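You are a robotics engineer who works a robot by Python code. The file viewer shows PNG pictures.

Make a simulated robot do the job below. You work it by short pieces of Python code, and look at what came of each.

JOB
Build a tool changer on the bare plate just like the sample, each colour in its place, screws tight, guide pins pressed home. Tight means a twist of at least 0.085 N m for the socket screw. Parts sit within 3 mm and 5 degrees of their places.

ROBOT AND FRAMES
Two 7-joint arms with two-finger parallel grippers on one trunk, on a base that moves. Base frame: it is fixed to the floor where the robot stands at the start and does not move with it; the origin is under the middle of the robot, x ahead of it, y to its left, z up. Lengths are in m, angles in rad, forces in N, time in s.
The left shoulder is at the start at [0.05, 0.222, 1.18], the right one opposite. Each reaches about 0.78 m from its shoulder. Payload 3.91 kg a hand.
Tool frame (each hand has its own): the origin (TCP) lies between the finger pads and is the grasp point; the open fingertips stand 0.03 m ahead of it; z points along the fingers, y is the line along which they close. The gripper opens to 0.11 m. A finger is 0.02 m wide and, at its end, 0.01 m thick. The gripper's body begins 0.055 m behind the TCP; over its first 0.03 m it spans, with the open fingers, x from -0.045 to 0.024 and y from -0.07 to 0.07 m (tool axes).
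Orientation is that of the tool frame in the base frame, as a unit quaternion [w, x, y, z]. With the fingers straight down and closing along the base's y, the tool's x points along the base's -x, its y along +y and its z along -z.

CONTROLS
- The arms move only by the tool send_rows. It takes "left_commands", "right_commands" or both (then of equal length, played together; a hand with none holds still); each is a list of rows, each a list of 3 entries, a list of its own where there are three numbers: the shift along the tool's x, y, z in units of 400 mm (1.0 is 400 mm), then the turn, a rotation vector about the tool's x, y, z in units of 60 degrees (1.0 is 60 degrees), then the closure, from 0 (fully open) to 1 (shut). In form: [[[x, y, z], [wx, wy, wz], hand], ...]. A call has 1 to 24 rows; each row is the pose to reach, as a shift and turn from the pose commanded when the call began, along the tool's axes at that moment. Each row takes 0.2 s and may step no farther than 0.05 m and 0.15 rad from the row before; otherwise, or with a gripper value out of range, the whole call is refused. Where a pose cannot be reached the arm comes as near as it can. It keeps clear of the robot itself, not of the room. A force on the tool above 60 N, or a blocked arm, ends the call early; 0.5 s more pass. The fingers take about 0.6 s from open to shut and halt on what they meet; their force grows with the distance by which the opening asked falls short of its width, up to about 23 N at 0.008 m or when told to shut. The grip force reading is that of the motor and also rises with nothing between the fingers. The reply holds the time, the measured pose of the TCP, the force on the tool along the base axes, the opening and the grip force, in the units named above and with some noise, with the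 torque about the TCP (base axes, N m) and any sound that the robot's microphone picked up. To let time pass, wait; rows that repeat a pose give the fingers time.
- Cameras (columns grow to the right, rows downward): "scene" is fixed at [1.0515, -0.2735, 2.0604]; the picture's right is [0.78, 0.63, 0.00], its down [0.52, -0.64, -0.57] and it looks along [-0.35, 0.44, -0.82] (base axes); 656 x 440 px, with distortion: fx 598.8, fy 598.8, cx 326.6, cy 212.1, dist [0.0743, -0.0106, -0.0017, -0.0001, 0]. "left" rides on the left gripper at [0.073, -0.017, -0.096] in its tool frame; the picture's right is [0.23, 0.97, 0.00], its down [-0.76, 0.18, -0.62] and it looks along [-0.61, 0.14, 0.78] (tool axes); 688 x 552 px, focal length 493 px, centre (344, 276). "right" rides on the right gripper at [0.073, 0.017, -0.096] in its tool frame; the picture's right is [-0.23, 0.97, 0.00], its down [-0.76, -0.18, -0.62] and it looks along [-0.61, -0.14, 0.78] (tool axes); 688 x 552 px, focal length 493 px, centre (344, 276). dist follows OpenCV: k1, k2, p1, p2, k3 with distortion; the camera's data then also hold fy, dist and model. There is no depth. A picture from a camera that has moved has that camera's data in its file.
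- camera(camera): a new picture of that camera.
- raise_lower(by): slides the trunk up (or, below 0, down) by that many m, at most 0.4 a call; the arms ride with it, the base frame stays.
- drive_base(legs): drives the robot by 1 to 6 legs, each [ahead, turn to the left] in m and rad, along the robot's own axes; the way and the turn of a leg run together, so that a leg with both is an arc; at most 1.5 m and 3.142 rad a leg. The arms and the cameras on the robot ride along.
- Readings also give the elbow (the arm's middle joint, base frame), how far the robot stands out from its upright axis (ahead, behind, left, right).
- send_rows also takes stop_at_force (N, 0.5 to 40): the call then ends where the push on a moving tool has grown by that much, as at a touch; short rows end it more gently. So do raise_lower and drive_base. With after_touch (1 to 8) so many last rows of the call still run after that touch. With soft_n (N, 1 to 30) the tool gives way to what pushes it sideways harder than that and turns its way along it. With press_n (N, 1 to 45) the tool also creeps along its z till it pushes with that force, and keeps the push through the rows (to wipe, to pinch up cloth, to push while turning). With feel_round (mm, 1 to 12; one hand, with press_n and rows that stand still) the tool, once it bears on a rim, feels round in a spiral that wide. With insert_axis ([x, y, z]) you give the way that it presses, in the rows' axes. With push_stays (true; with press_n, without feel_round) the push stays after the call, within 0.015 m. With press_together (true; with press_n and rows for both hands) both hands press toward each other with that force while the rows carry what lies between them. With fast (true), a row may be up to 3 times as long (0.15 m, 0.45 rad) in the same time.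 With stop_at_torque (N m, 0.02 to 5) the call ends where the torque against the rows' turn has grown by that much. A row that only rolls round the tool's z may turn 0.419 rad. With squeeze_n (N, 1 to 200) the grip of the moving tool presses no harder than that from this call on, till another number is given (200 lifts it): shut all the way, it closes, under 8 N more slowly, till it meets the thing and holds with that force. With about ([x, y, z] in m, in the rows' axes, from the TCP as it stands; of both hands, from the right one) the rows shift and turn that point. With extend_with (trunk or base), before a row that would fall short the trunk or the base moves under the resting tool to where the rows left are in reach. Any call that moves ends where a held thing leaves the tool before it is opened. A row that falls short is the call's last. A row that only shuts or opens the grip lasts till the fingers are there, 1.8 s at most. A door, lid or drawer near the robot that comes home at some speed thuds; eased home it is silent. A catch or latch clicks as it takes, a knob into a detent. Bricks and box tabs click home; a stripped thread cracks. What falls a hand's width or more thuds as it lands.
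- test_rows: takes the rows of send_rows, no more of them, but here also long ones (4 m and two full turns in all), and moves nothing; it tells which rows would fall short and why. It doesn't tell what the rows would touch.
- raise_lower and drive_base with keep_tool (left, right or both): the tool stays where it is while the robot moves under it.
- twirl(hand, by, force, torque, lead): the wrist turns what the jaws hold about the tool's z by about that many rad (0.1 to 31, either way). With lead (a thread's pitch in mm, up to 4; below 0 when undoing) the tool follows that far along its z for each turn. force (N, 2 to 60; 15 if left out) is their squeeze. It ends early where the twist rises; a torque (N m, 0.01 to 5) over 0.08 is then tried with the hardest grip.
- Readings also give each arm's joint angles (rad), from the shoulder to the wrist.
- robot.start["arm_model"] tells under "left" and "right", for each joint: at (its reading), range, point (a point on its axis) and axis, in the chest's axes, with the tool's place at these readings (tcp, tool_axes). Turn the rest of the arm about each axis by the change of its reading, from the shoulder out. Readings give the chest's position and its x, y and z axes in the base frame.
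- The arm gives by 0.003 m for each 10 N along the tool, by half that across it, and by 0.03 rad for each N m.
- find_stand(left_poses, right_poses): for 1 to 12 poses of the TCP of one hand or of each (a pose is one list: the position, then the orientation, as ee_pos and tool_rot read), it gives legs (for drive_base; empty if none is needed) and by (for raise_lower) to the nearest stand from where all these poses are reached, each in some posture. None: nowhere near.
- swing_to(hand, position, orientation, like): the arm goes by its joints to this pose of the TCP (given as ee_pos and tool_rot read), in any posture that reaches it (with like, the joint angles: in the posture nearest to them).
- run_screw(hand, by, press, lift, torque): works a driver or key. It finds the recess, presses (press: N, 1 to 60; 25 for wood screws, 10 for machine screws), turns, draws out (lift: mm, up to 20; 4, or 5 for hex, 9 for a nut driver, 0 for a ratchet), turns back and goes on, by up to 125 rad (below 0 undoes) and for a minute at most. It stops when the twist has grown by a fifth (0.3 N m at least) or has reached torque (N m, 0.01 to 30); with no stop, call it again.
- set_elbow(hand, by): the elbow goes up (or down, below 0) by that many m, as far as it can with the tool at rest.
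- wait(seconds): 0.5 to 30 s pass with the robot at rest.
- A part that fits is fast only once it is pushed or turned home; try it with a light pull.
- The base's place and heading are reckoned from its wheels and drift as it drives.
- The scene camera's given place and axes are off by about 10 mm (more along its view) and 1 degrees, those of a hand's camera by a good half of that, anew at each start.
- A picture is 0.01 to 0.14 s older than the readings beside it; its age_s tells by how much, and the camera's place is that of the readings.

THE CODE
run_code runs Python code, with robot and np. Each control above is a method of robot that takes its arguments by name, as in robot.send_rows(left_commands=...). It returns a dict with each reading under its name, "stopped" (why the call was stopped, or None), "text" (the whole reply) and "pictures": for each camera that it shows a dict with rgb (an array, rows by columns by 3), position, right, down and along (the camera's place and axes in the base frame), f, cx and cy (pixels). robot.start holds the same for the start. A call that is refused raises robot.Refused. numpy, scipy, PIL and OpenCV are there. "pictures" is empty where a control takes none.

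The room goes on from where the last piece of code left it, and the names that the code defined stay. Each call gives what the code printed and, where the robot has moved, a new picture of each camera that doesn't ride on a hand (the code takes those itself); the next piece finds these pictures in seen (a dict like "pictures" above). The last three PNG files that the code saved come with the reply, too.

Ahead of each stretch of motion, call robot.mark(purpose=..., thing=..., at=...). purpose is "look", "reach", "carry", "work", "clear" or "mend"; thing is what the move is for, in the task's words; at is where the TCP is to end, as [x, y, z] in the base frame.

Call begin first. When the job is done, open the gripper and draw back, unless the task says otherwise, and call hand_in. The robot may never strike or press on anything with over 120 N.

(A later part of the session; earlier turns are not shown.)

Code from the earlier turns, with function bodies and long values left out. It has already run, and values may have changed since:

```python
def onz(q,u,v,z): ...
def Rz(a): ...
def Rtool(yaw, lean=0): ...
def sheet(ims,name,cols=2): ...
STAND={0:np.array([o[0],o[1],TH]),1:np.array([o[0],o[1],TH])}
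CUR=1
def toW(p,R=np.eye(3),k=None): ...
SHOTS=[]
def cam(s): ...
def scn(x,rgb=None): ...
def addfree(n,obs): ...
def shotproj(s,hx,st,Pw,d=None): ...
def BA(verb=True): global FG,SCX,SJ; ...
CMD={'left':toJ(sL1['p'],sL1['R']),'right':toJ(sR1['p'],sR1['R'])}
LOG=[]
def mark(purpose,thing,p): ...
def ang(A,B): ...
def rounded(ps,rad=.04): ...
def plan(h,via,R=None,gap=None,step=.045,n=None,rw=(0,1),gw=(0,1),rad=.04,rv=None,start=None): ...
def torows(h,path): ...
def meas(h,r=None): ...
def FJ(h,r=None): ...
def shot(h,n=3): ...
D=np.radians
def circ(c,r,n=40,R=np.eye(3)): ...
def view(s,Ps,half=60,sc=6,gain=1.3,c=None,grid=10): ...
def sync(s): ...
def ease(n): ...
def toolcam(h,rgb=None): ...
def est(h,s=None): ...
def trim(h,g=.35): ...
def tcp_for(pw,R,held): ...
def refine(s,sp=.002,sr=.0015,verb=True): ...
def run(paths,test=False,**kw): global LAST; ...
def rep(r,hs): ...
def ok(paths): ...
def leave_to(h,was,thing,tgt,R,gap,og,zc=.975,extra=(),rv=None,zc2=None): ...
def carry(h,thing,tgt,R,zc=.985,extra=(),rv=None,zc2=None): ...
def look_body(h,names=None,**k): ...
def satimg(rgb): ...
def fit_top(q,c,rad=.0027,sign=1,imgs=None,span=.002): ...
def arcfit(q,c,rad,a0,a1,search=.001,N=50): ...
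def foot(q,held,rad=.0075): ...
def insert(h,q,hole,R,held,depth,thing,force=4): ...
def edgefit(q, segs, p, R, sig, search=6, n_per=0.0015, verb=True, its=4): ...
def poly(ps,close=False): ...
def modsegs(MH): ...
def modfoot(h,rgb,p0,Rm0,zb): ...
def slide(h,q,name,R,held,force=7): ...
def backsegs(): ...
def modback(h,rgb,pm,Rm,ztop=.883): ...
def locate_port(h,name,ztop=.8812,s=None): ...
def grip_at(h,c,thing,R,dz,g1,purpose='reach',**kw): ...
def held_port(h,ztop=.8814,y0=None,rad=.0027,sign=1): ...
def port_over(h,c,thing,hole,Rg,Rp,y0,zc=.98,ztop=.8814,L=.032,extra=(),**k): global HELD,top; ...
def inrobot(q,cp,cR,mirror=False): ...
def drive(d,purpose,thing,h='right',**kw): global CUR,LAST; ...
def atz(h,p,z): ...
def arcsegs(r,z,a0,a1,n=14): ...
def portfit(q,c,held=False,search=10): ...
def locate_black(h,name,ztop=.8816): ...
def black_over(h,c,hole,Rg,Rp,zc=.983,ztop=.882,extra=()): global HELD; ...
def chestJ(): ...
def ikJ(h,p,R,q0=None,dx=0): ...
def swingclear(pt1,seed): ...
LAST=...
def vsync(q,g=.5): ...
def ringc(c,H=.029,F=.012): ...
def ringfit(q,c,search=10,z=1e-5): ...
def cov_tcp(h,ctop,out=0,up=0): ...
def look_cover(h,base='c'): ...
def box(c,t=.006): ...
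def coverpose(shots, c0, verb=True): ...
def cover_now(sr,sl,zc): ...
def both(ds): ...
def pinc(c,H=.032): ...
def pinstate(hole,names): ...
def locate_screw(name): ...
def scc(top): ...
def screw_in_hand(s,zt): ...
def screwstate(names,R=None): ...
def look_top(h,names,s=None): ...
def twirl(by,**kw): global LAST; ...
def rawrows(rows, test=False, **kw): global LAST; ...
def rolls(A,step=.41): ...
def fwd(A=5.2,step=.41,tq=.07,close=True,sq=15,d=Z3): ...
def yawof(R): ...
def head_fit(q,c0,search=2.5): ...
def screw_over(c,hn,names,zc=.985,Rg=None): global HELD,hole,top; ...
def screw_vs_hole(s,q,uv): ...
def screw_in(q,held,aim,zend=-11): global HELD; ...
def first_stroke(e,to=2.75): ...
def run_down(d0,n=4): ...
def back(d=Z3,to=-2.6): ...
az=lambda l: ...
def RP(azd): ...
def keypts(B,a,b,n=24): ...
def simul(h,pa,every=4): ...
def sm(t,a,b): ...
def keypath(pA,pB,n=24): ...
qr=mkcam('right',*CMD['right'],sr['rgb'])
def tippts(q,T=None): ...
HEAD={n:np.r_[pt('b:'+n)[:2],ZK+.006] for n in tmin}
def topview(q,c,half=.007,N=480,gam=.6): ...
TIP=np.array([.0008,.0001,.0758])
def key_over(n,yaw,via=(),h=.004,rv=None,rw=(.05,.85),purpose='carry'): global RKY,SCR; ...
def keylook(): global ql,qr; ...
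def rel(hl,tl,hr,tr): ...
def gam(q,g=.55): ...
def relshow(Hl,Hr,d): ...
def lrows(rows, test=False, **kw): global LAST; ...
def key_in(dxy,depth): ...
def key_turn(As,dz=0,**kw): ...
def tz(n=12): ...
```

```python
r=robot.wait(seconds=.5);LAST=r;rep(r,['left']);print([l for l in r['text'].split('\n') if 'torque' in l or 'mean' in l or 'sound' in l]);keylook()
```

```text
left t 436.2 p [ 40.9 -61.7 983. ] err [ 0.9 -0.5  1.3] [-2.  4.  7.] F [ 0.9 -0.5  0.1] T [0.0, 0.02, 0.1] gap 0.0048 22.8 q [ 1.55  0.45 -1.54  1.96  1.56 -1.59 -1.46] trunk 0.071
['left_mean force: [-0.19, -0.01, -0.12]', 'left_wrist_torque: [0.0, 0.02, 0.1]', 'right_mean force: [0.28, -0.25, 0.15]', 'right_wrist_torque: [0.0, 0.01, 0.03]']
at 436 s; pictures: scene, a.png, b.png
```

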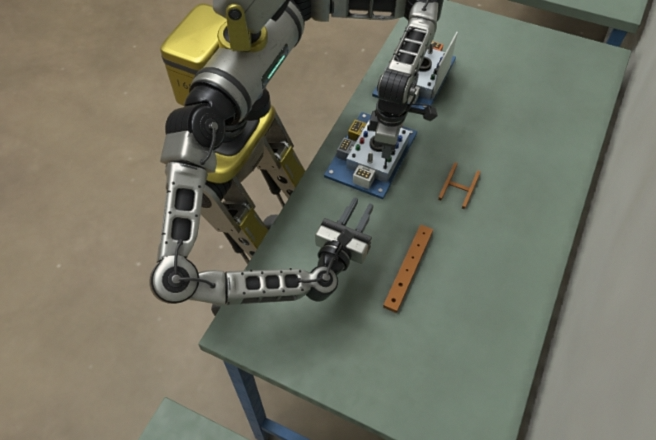

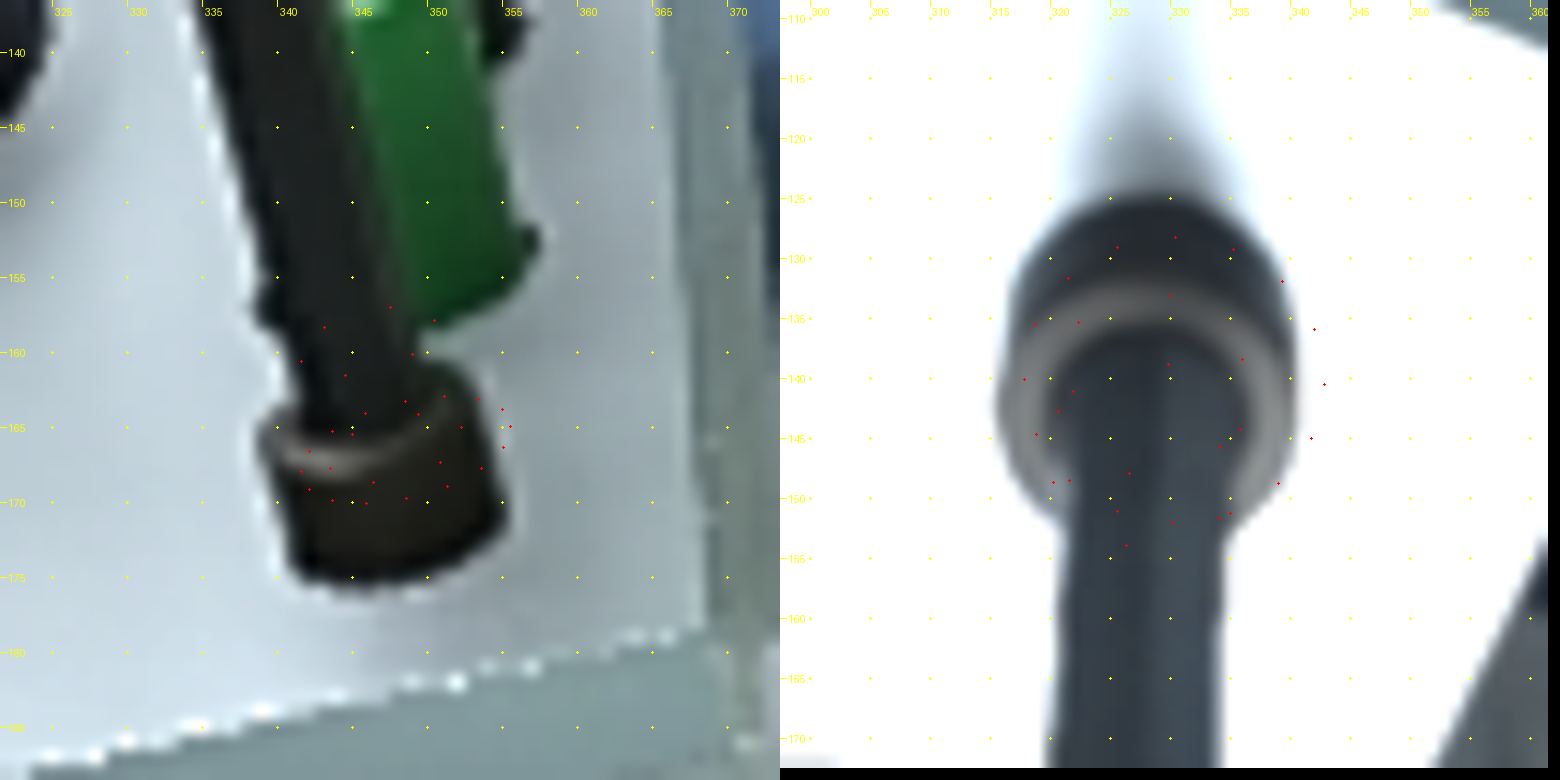

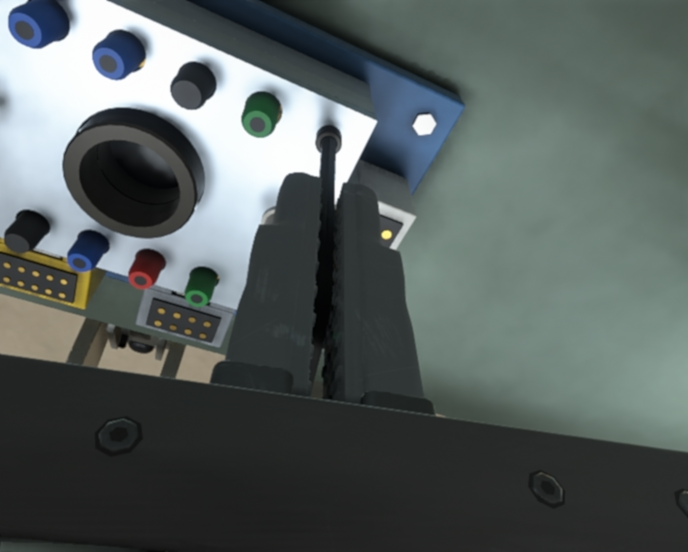

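```python
r=key_turn([.025,.05],stop_at_torque=.16);print(r['left_joint angles'][6])
```

```text
left t 436.8 p [ 41.  -61.7 983. ] err [ 0.9 -0.6  1.2] [-0.  5.  4.] F [-0.1  0.1  0.4] T [0.04, 0.04, 0.14] gap 0.0048 22.2 q [ 1.55  0.44 -1.54  1.95  1.56 -1.59 -1.51] trunk 0.071
-1.513
at 437 s; pictures: scene
```

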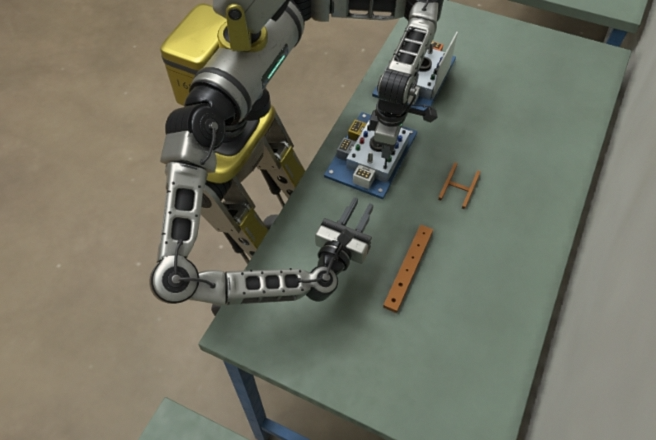

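```python
for s in SHOTS[-8:]:
    if s['h']=='left':
        _,q=look_top('left',[],s);print(s['r']['time'],(q['R'].T@(HEAD['sfr']-q['p'])*1e3).round(2))
def key_next(n,yaw,via=(),h=.0065,zup=.036,rw=(.2,.85)):
    global RKY,SCR
    p0,R0=CMD['left'];R1=R0@Rz(-.02);RKY=Rtool(D(yaw));SCR=n;tgt=tcp_for(HEAD[n]+[0,0,h],RKY,TIP)
    p1=p0+[0,0,.002];pa=[(p0,R1,0),(p1,R1,0)]+plan('left',[p0+[0,0,zup],*via,np.r_[tgt[:2],p0[2]+zup],tgt],RKY,0,rw=rw,rad=.022,start=(p1,R1,0),step=.035)
    ok({'left':pa});mark('carry','hex key',tgt);return run({'left':pa})
r=key_next('sfl',-187.5);keylook();_,q=look_top('left',[],SHOTS[-1]);print((q['R'].T@(HEAD[SCR]-q['p'])*1e3).round(2))
```

```text
['dotn1', 'dotf0']
fit [ 1.77  0.49 -0.28  0.06 -0.06  0.13] 0.43 vs cmd [ 1.65 -0.97  2.93]
429.9 [ 0.24 -0.29 78.56]
['dotn1', 'dotf0']
fit [ 0.84 -0.22 -0.73 -0.06 -0.13  0.09] 0.21 vs cmd [ 1.65 -0.42 -0.27]
431.9 [-0.28  0.13 75.36]
['dotf0', 'dotf2']
fit [ 0.49  0.27 -0.62 -0.03 -0.05 -0.04] 0.25 vs cmd [ 1.18 -0.48 -0.56]
434.4 [-0.09  0.09 75.07]
['dotf0', 'dotf2', 'dotf3']
fit [ 1.12  0.01 -0.71 -0.08 -0.09 -0.18] 0.37 vs cmd [ 1.61 -0.39 -0.43]
436.2 [-0.18  0.09 75.2 ]
every row is in reach
left t 439.2 p [ 42.3  62.3 989.3] err [1.1 0.1 0.8] [-4.  3. -2.] F [-0.3 -0.8 -0.3] T [0.03, 0.03, -0.02] gap 0.0048 23.1 q [ 1.52  0.86 -1.48  2.11  1.57 -1.62 -2.05] trunk 0.071
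['tipr', 'dotf0', 'dotf2', 'dotf3']
fit [ 1.01 -0.4  -0.27 -0.15 -0.06 -0.23] 0.39 vs cmd [ 1.71 -0.17  0.49]
[-1.03 -0.03 83.  ]
at 439 s; pictures: scene, a.png, b.png
```

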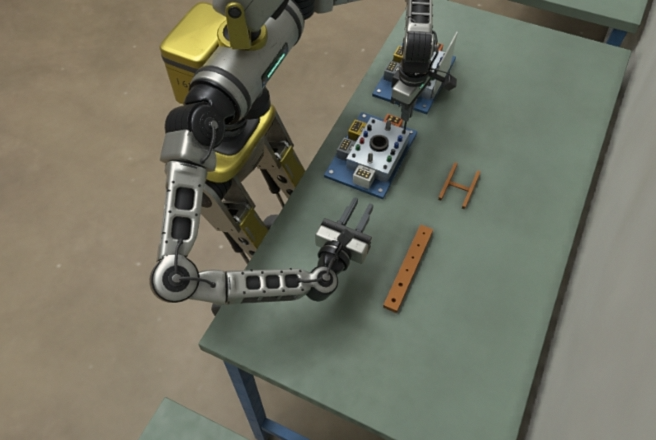

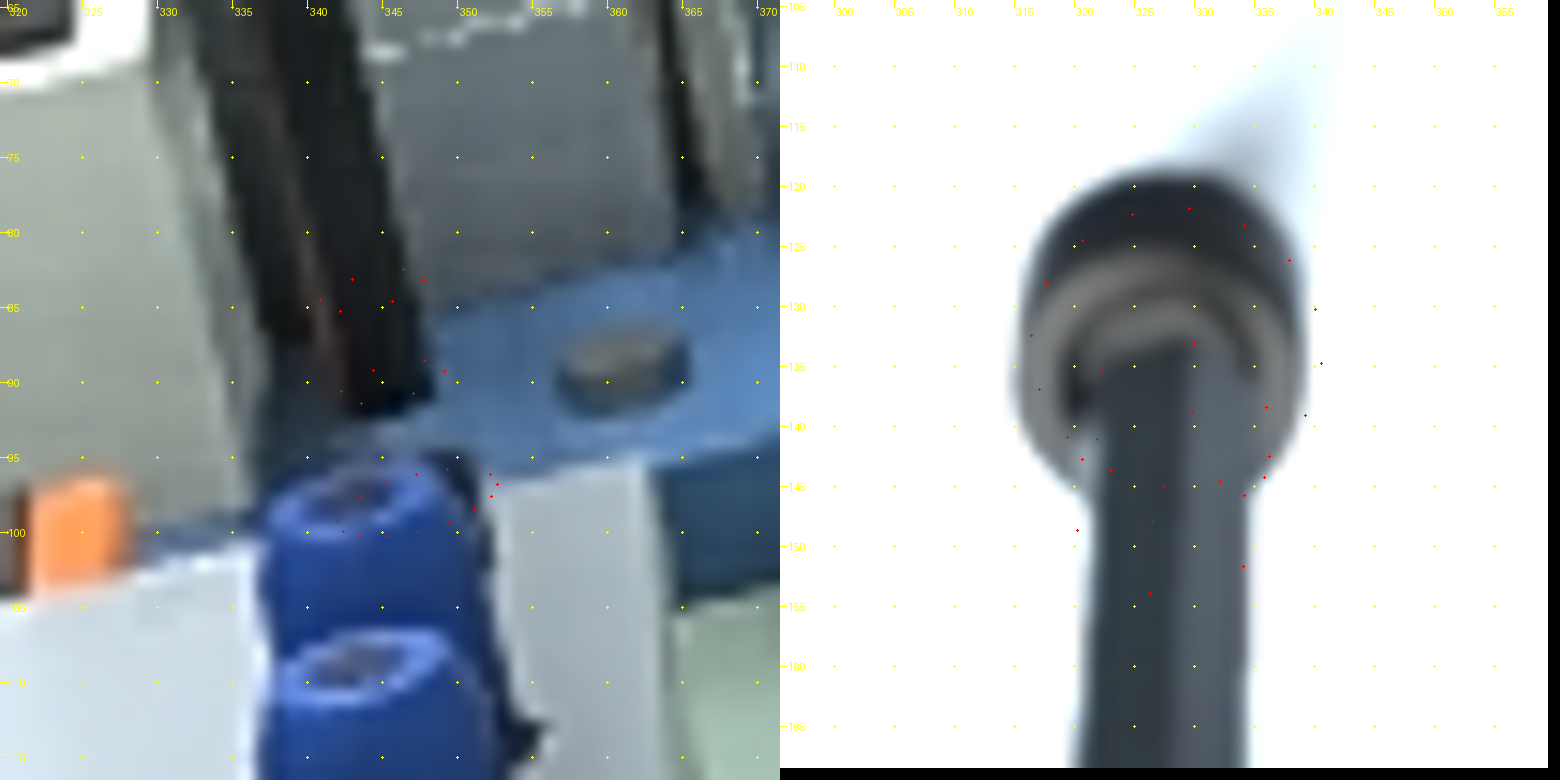

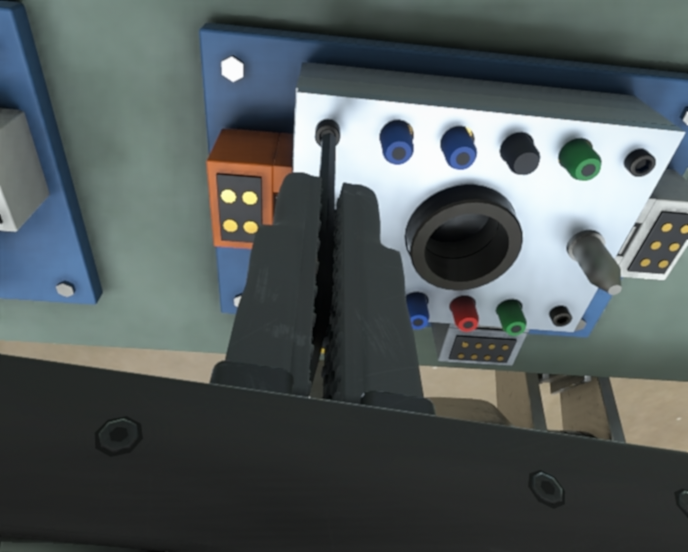

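```python
def key_offset(q,uv):
    tc=toolcam('left',q['rgb']);z=(q['R'].T@(HEAD[SCR]-q['p']))[2];d=onz(tc,*uv,z)-onz(tc,328.1,143.0,.0752);print('tool',(d*1e3).round(2));return q['R']@d*1e3
d=key_offset(q,(327,136.7));print(d)
r=key_in(d[:2],d[2]+1.5);keylook();_,q=look_top('left',[],SHOTS[-1]);print((q['R'].T@(HEAD[SCR]-q['p'])*1e3).round(2))
```

```text
tool [-1.05 -0.34  7.8 ]
[-1.0153  0.4552 -7.7979]
left t 439.7 p [ 40.1  62.4 989.1] err [-0.4 -0.4  0.9] [-1. -1. -1.] F [ 0.  -0.7 -0.2] T [0.02, 0.0, -0.01] gap 0.0048 22.7 q [ 1.52  0.87 -1.48  2.11  1.57 -1.62 -2.04] trunk 0.071
['tipr', 'dotf0', 'dotf2', 'dotf3']
fit [ 1.58 -0.43  0.68 -0.3  -0.   -0.03] 0.4 vs cmd [ 1.48 -0.48  0.7 ]
[ 0.24 -0.08 82.73]
at 440 s; pictures: scene, a.png, b.png
```

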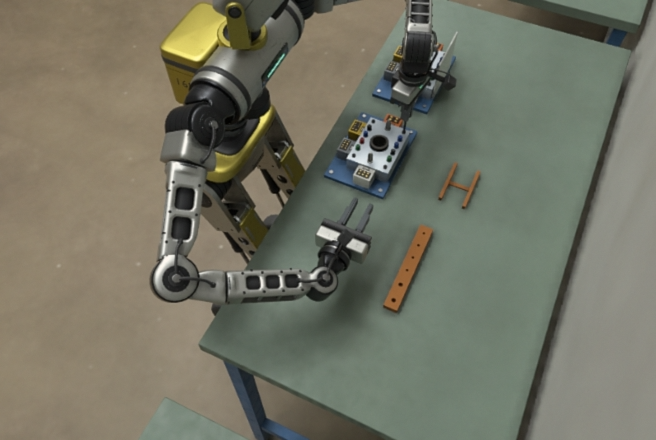

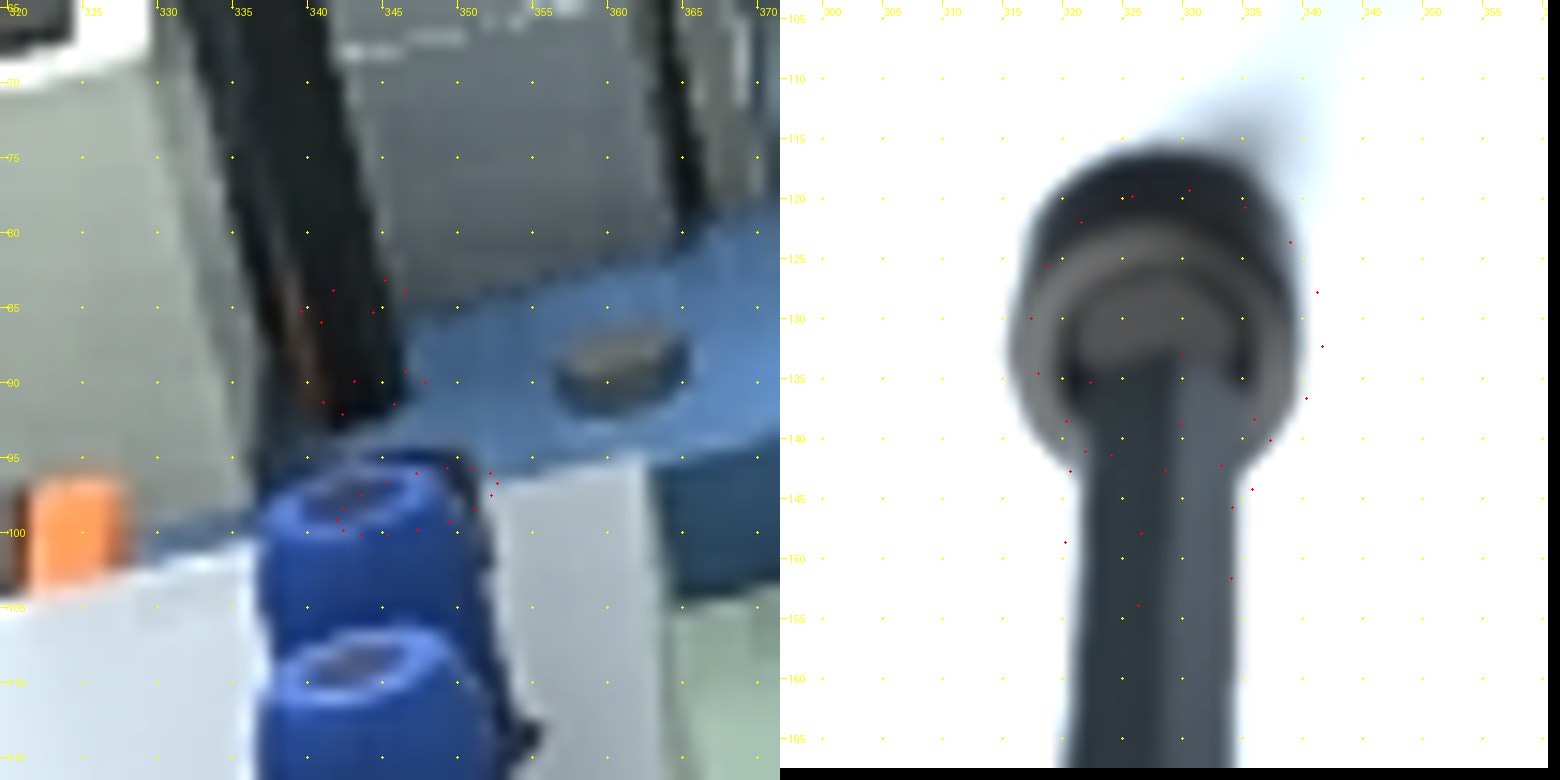

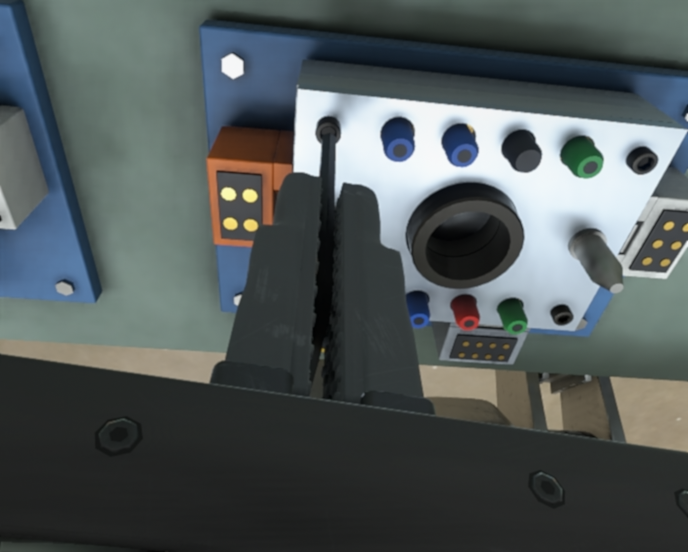

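```python
d=key_offset(q,(327.6,133.8));print(d)
r=key_in(d[:2]*.7,-d[2]+1.8);keylook();_,q=look_top('left',[],SHOTS[-1]);print((q['R'].T@(HEAD[SCR]-q['p'])*1e3).round(2))
```

```text
tool [ 0.22 -0.38  7.53]
[ 0.2578  0.3373 -7.53  ]
left t 442.1 p [ 40.4  62.  981.4] err [-0.1 -0.8  2.5] [ 3. -4.  2.] F [ 0.1 -0.6  0.2] T [-0.01, -0.04, -0.03] gap 0.0048 22.8 q [ 1.5   0.87 -1.49  2.12  1.54 -1.61 -2.04] trunk 0.067
  stopped: stopped in row 9 (left hand): the force on the tool changed by as much as was asked; the commanded pose now lies on the row's line, as far along as the tool got []
['tipr', 'dotf0', 'dotf2', 'dotf3']
fit [ 0.99 -0.04  0.11 -0.25 -0.   -0.36] 0.53 vs cmd [ 1.08 -0.12  0.41]
[-0.03  0.21 75.47]
at 442 s; pictures: scene, a.png, b.png
```

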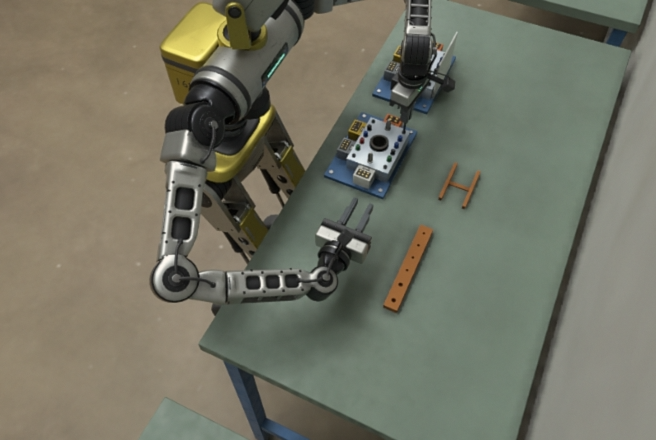

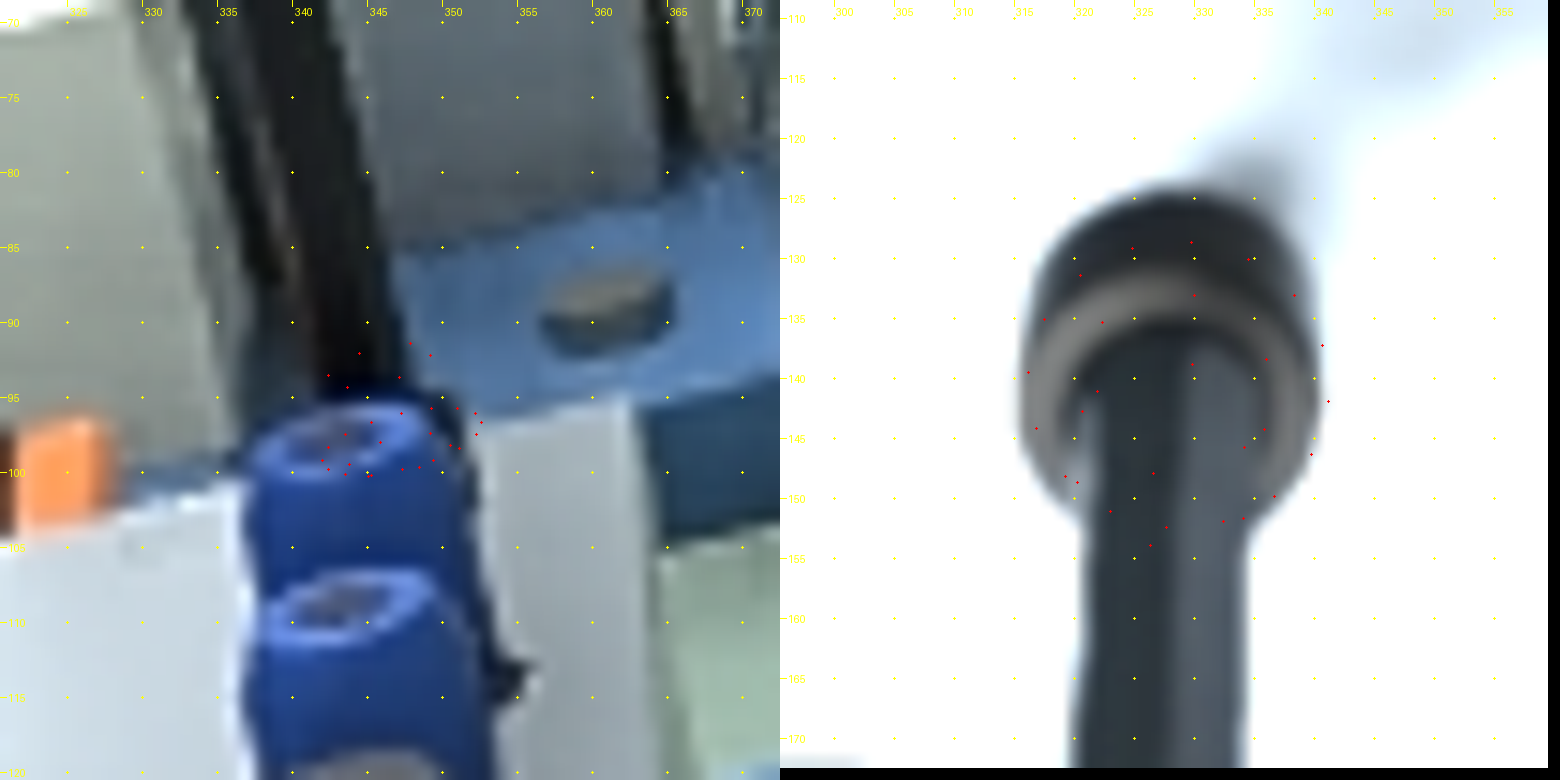

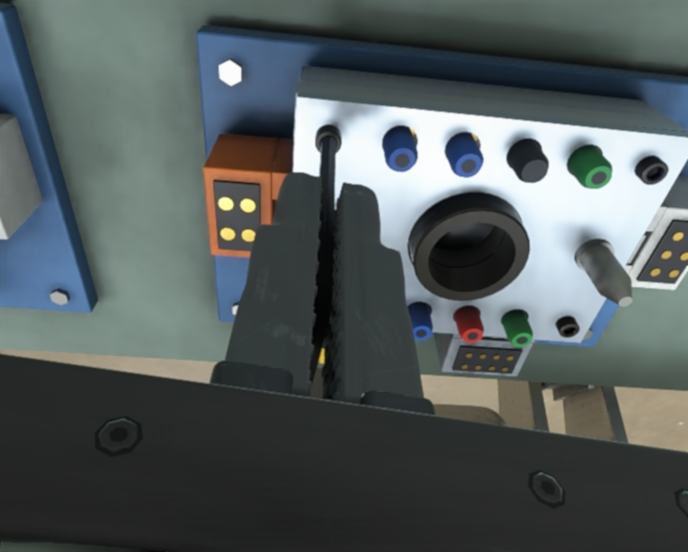

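```python
j0=LAST['left_joint angles'][6]
r=key_turn(np.arange(1,18)*.035,dz=.0003,stop_at_torque=.14);print(j0-r['left_joint angles'][6]);keylook()
```

```text
left t 444.5 p [ 40.7  62.1 981.5] err [-0.3 -0.6  0.7] [  3.   1. 366.] F [0.1 0.2 0.5] T [0.04, 0.01, 0.08] gap 0.0048 22.5 q [ 1.5   0.86 -1.49  2.12  1.54 -1.62 -2.27] trunk 0.067
  stopped: stopped in row 8 (left hand): the torque grew by the amount asked; the commanded pose is now the measured one []
0.22699999999999987
at 445 s; pictures: scene, a.png, b.png
```

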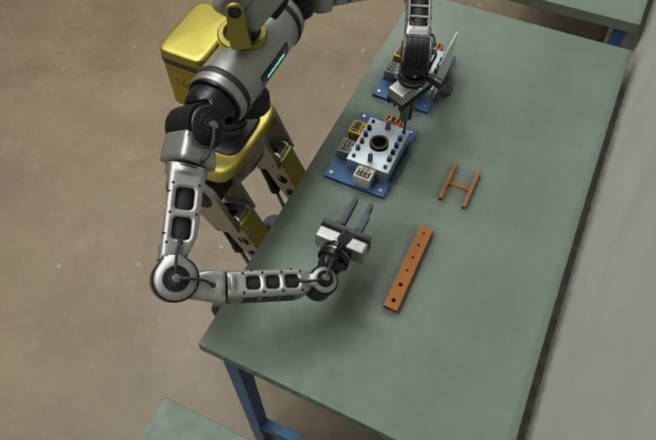

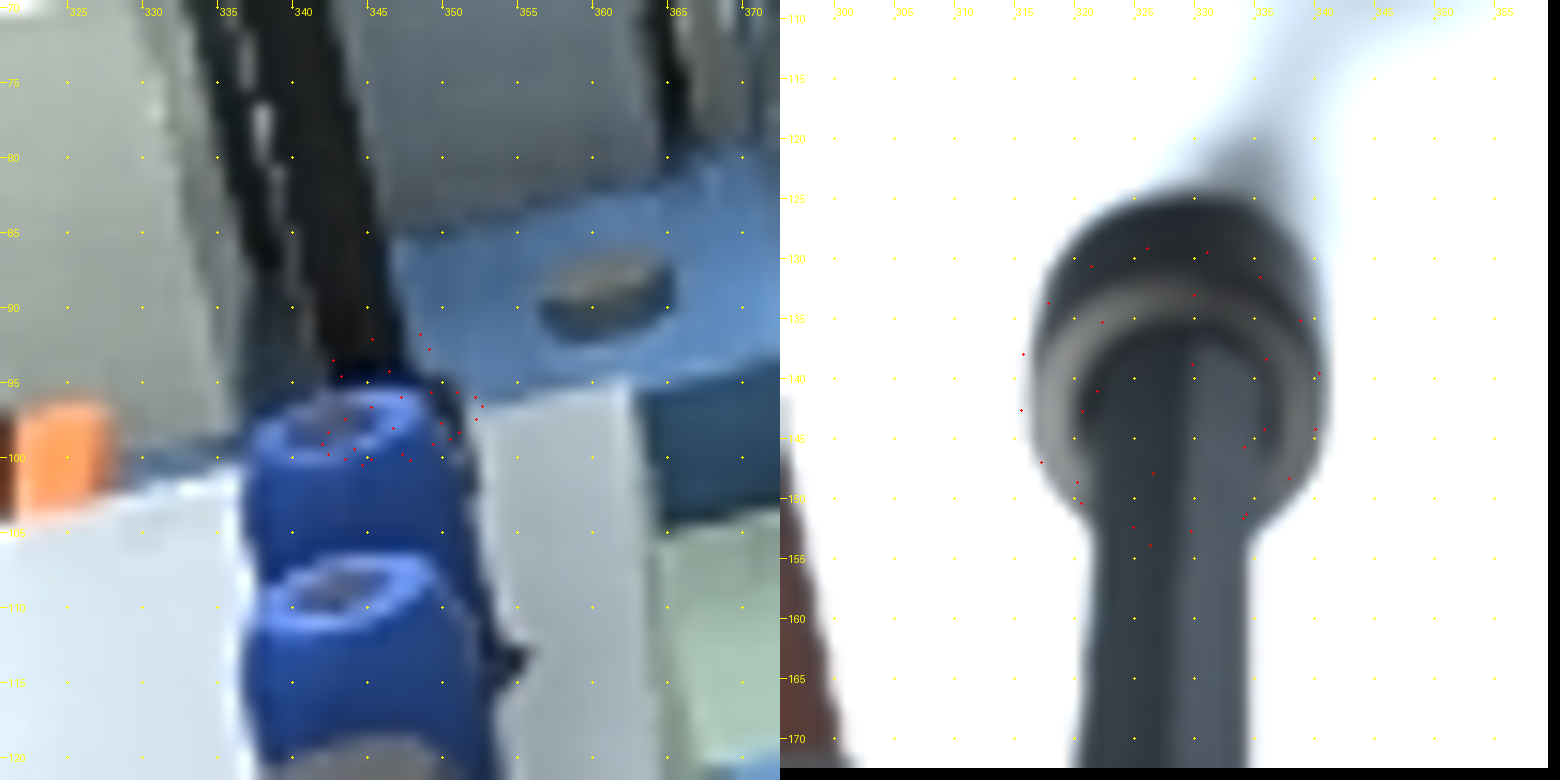

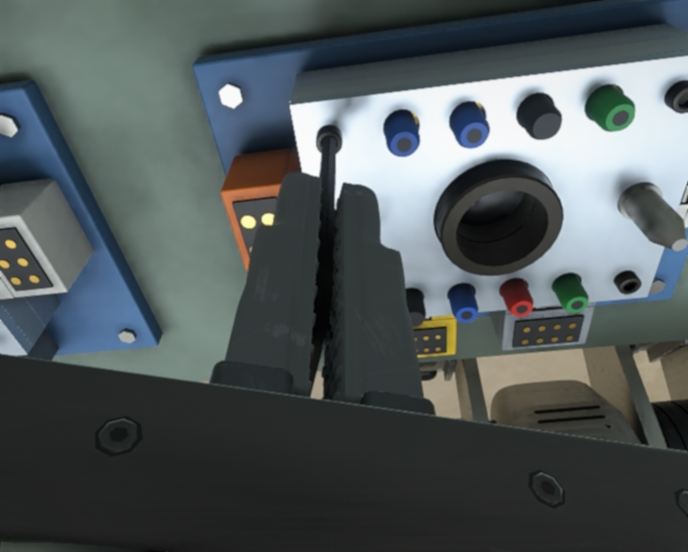

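```python
r=key_next('snl',-117,zup=.046,rw=(.1,.92));keylook();_,q=look_top('left',[],SHOTS[-1]);print((q['R'].T@(HEAD[SCR]-q['p'])*1e3).round(2))
```

```text
every row is in reach
left t 448.2 p [-42.3  62.8 990.4] err [0.1 1.5 1.9] [-4.  0.  2.] F [ 0.7  0.3 -0.3] T [-0.01, 0.04, 0.01] gap 0.0048 23.2 q [ 1.52  0.96 -1.49  2.44  1.58 -1.61 -0.58] trunk 0.067
['dotf3']
fit [ 0.27  0.65 -0.27  0.08  0.    0.09] 0.12 vs cmd [0.26 1.43 0.85]
[-0.53  0.57 83.51]
at 448 s; pictures: scene, a.png, b.png
```

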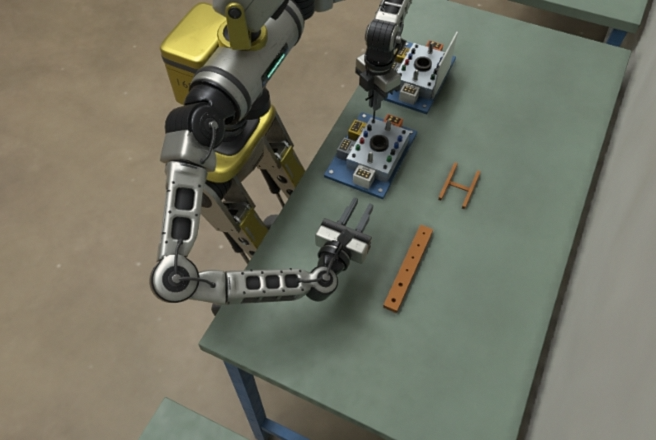

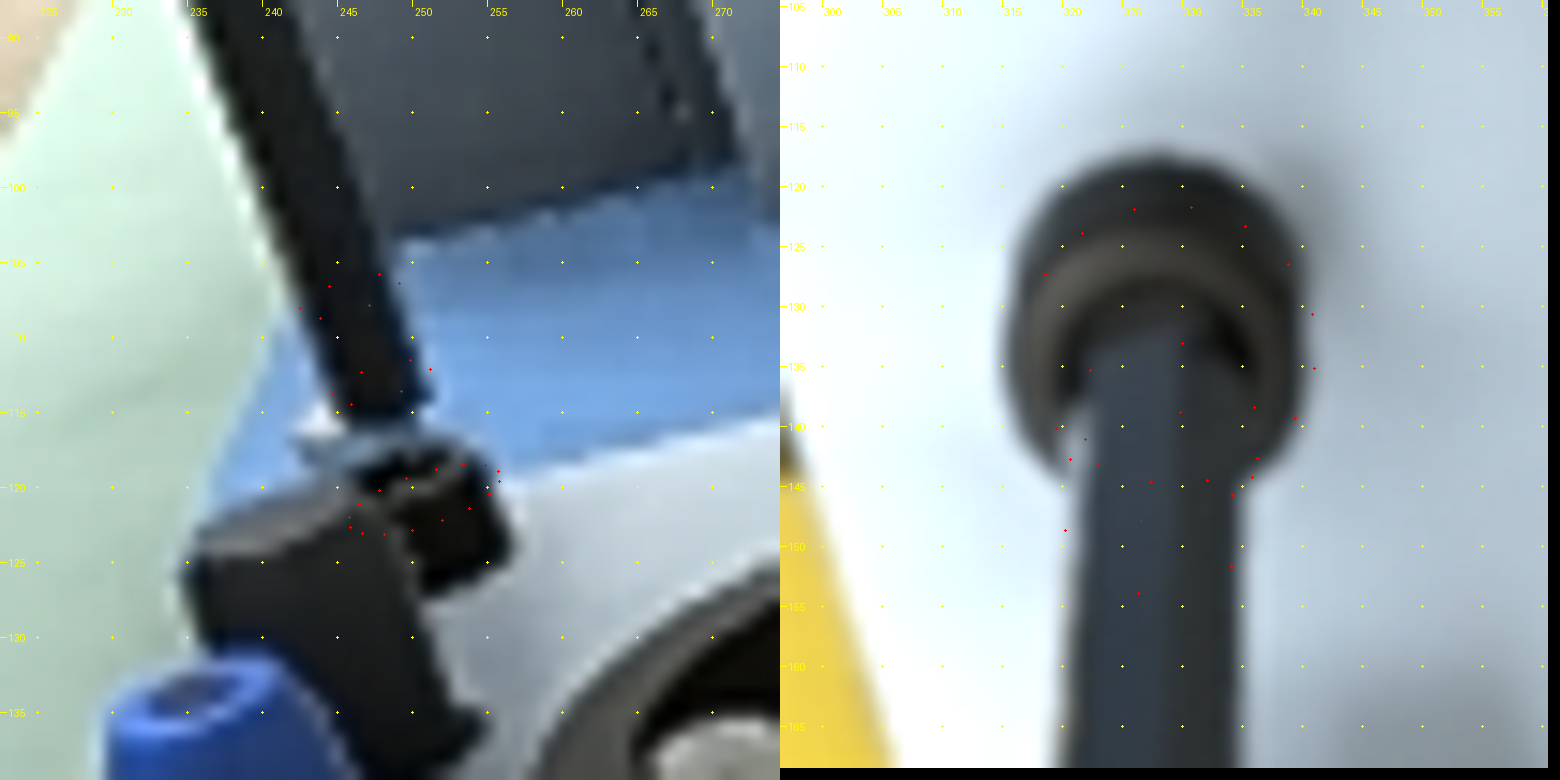

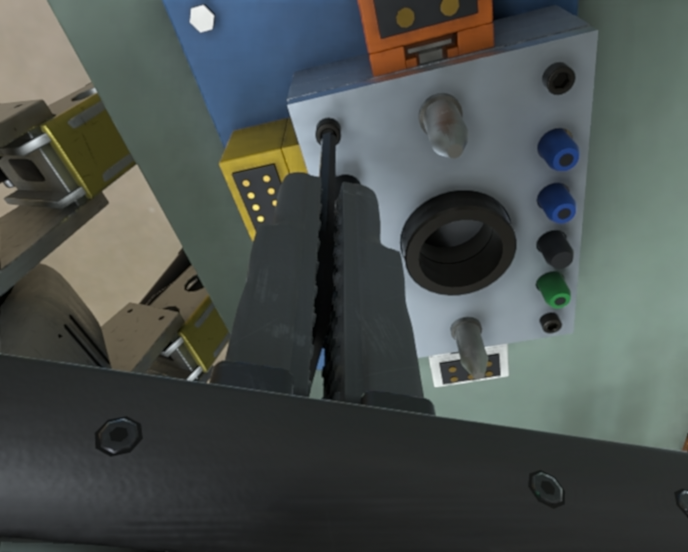

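```python
q['p']=q['p']-[0,0,.0006];d=key_offset(q,(327.6,135.2));print(d)
r=key_in(d[:2],-d[2]+1.9);keylook();_,q=look_top('left',[],SHOTS[-1]);print((q['R'].T@(HEAD[SCR]-q['p'])*1e3).round(2))
```

```text
tool [-0.39 -0.25  7.71]
[-0.4028 -0.268  -7.7137]
left t 450.2 p [-43.   61.5 984.1] err [-0.1  0.2  4.6] [-3.  0.  1.] F [-0.3  0.2  0.4] T [0.04, 0.03, 0.0] gap 0.0048 23.1 q [ 1.51  0.96 -1.5   2.44  1.57 -1.61 -0.58] trunk 0.068
  stopped: stopped in row 8 (left hand): the force on the tool changed by as much as was asked; the commanded pose now lies on the row's line, as far along as the tool got []
['dotf3']
fit [ 0.13  0.41 -0.19  0.05  0.01  0.05] 0.07 vs cmd [ 0.29  0.68 -0.13]
[-0.1   0.3  78.12]
at 450 s; pictures: scene, a.png, b.png
```

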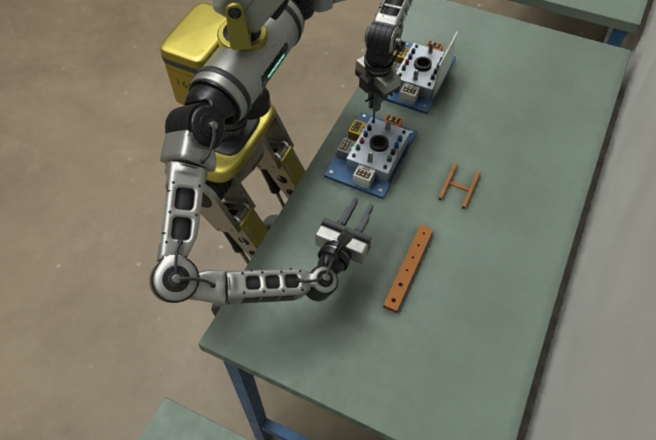

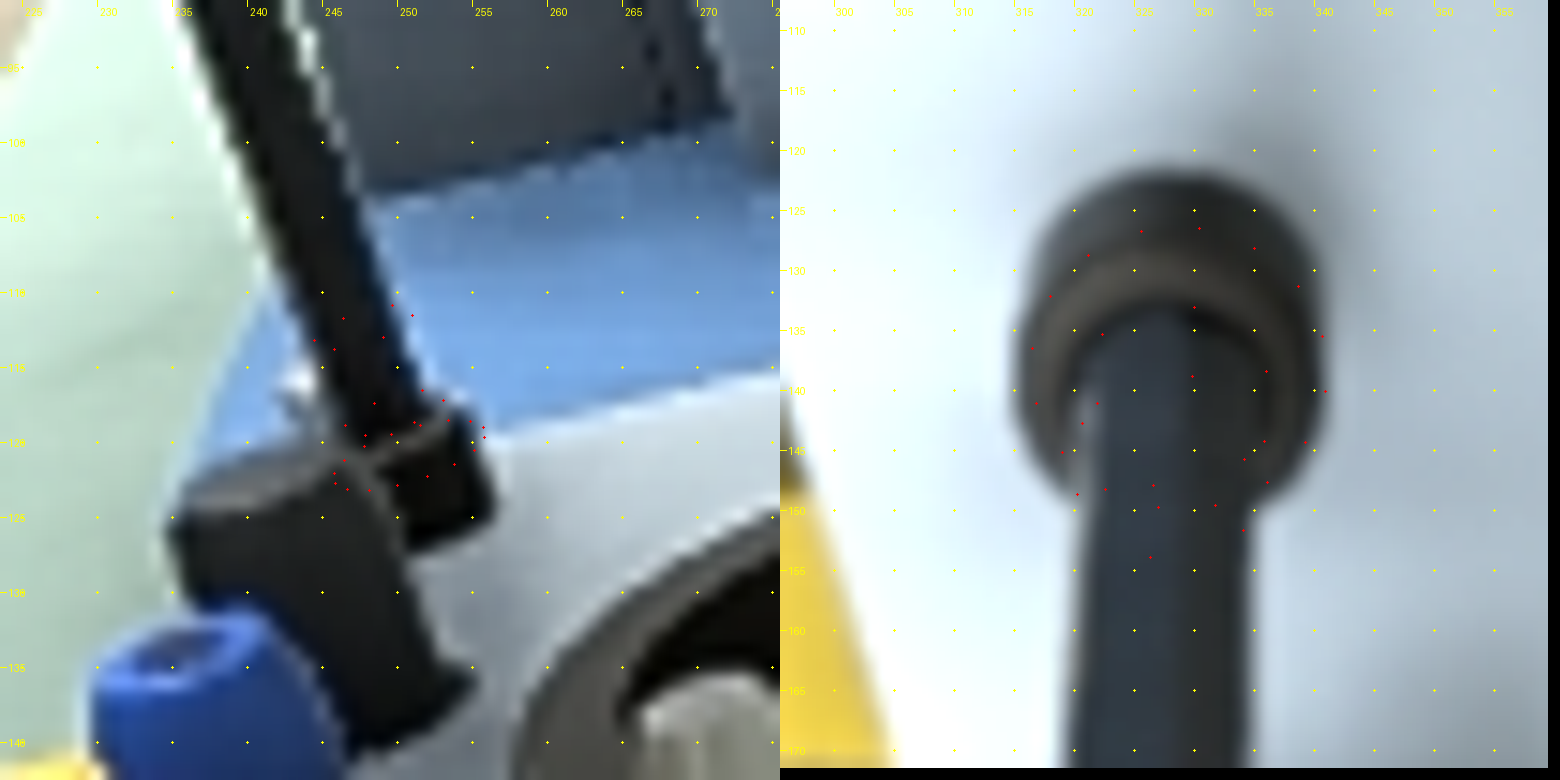

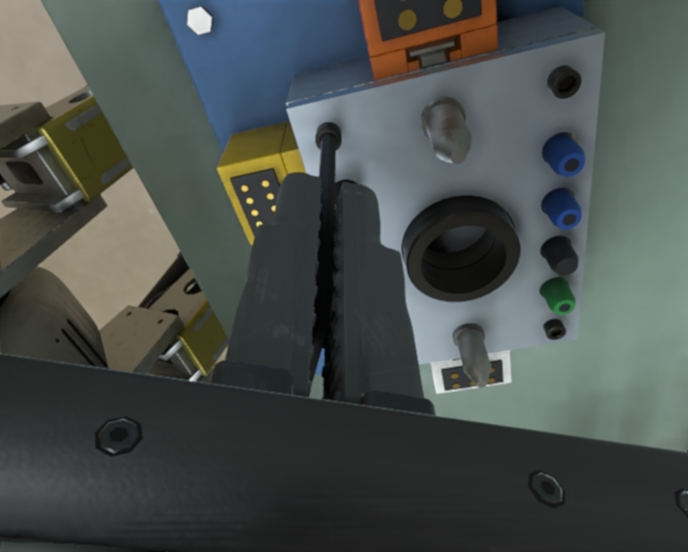

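```python
ims=[]
for s,uv in ((SHOTS[-3],(327.6,135.2)),(SHOTS[-1],(327.9,139.8))):
    qq=cam(s);H=onz(qq,*uv,HEAD[SCR][2]);ims.append(topview(qq,H,gam=.9))
ims.append(topview(cam(SHOTS[122]),HEAD[SCR]))
sheet(ims,'a.png',3);print(np.degrees(yawof(q['R'])))
```

```text
-116.97265473361723
at 450 s; pictures: a.png
```

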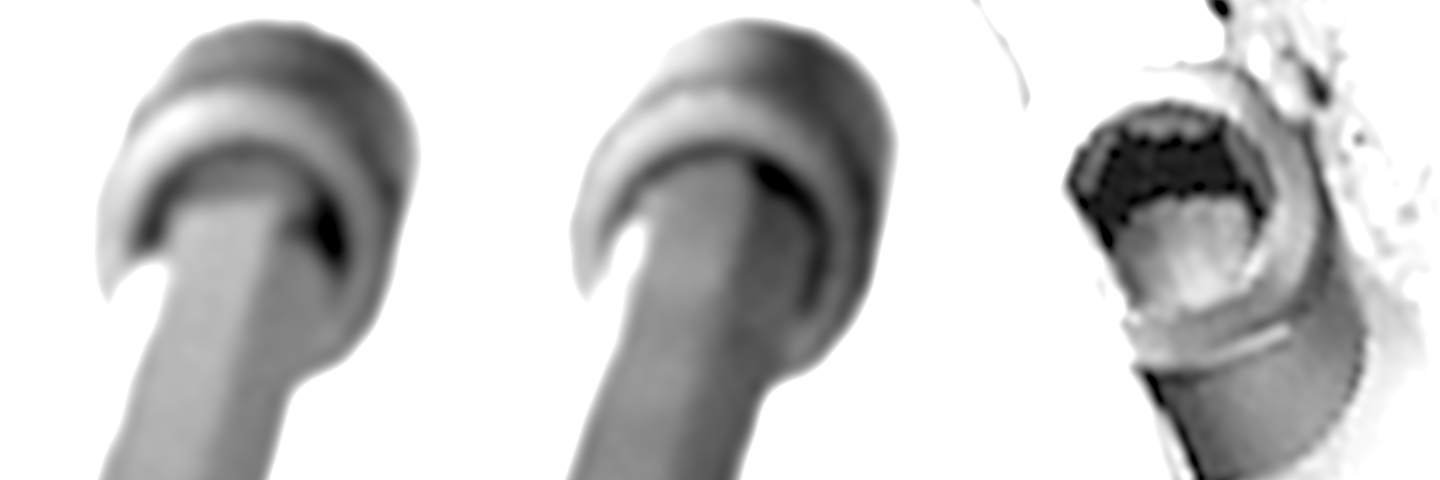

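```python
rows=[(np.array([.35,.1,-z])*1e-3,a) for z,a in ((0,0),(.8,-.05),(1.4,-.02),(2,.02),(2.7,.06),(3.4,.1))]
mark('work','socket screw',CMD['left'][0]+rows[-1][0]);r=lrows(rows,stop_at_force=7)
keylook();_,q=look_top('left',[],SHOTS[-1]);print((q['R'].T@(HEAD[SCR]-q['p'])*1e3).round(2))
```

```text
left t 451.8 p [-43.   61.4 981. ] err [-0.8 -0.5 -0. ] [ 2.  2. -1.] F [-0.1  0.3  3.7] T [0.05, 0.05, -0.01] gap 0.0048 22.9 q [ 1.5   0.96 -1.5   2.44  1.56 -1.61 -0.68] trunk 0.068
['tipr']
fit [ 1.26 -0.06  0.17 -0.03 -0.09  0.18] 0.1 vs cmd [ 0.42 -0.21  0.3 ]
[ 0.48 -0.08 75.28]
at 452 s; pictures: scene, a.png, b.png
```

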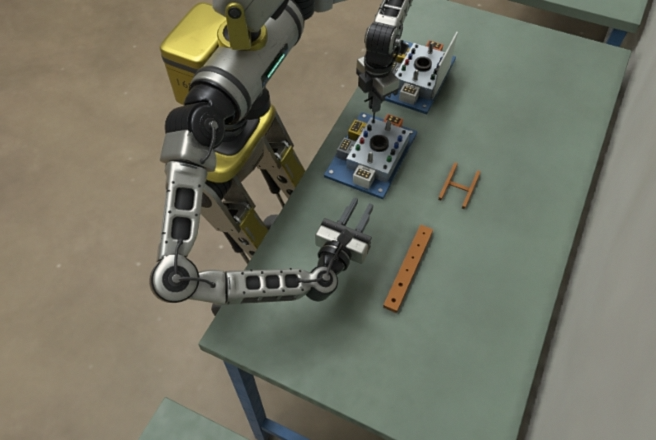

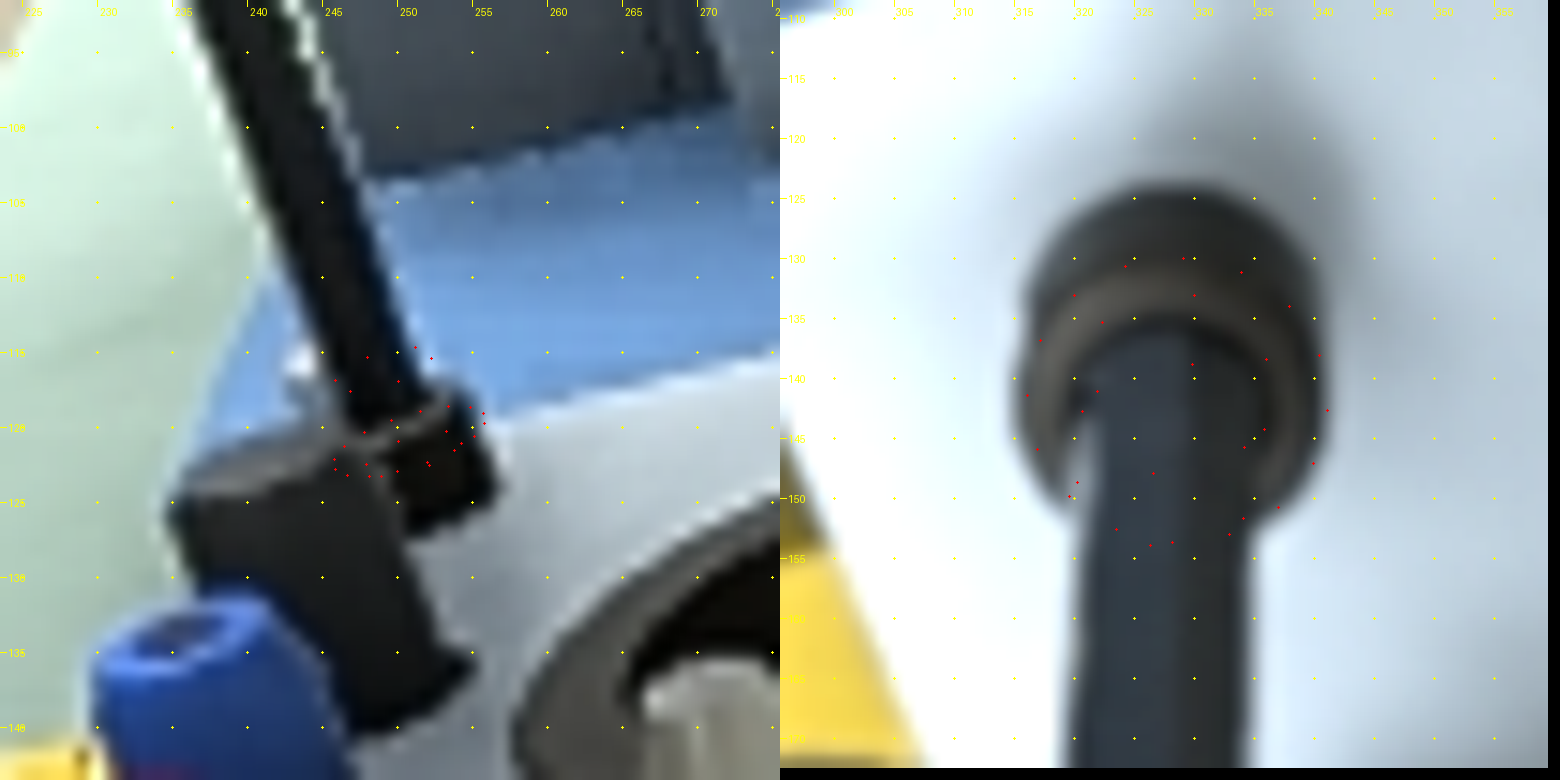

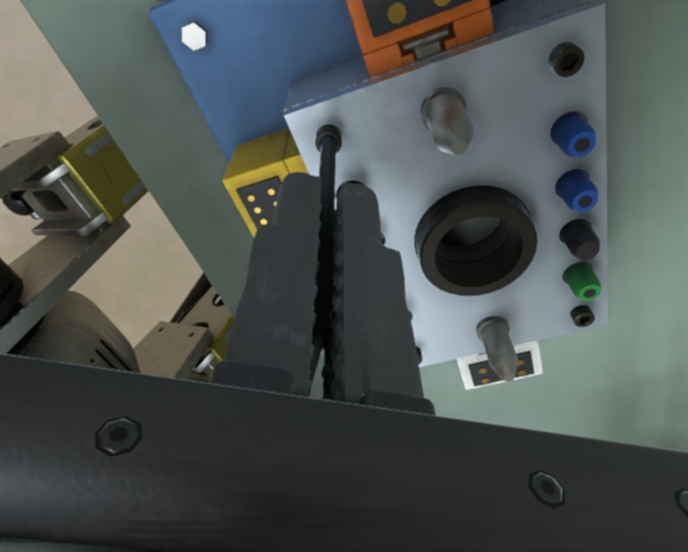

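```python
TIP=np.array([.0003,.0001,.0758])
j0=LAST['left_joint angles'][6]
r=key_turn(np.arange(1,25)*.05,dz=-.0002,stop_at_torque=.135);print(j0-r['left_joint angles'][6]);keylook()
```

```text
left t 457.0 p [-43.5  62.1 981.7] err [-0.9 -0.1  0.6] [3. 4. 3.] F [-2.  -0.3  3.2] T [-0.06, 0.11, 0.02] gap 0.0048 23.1 q [ 1.5   0.96 -1.5   2.43  1.56 -1.61 -1.88] trunk 0.068
1.201
at 457 s; pictures: scene, a.png, b.png
```

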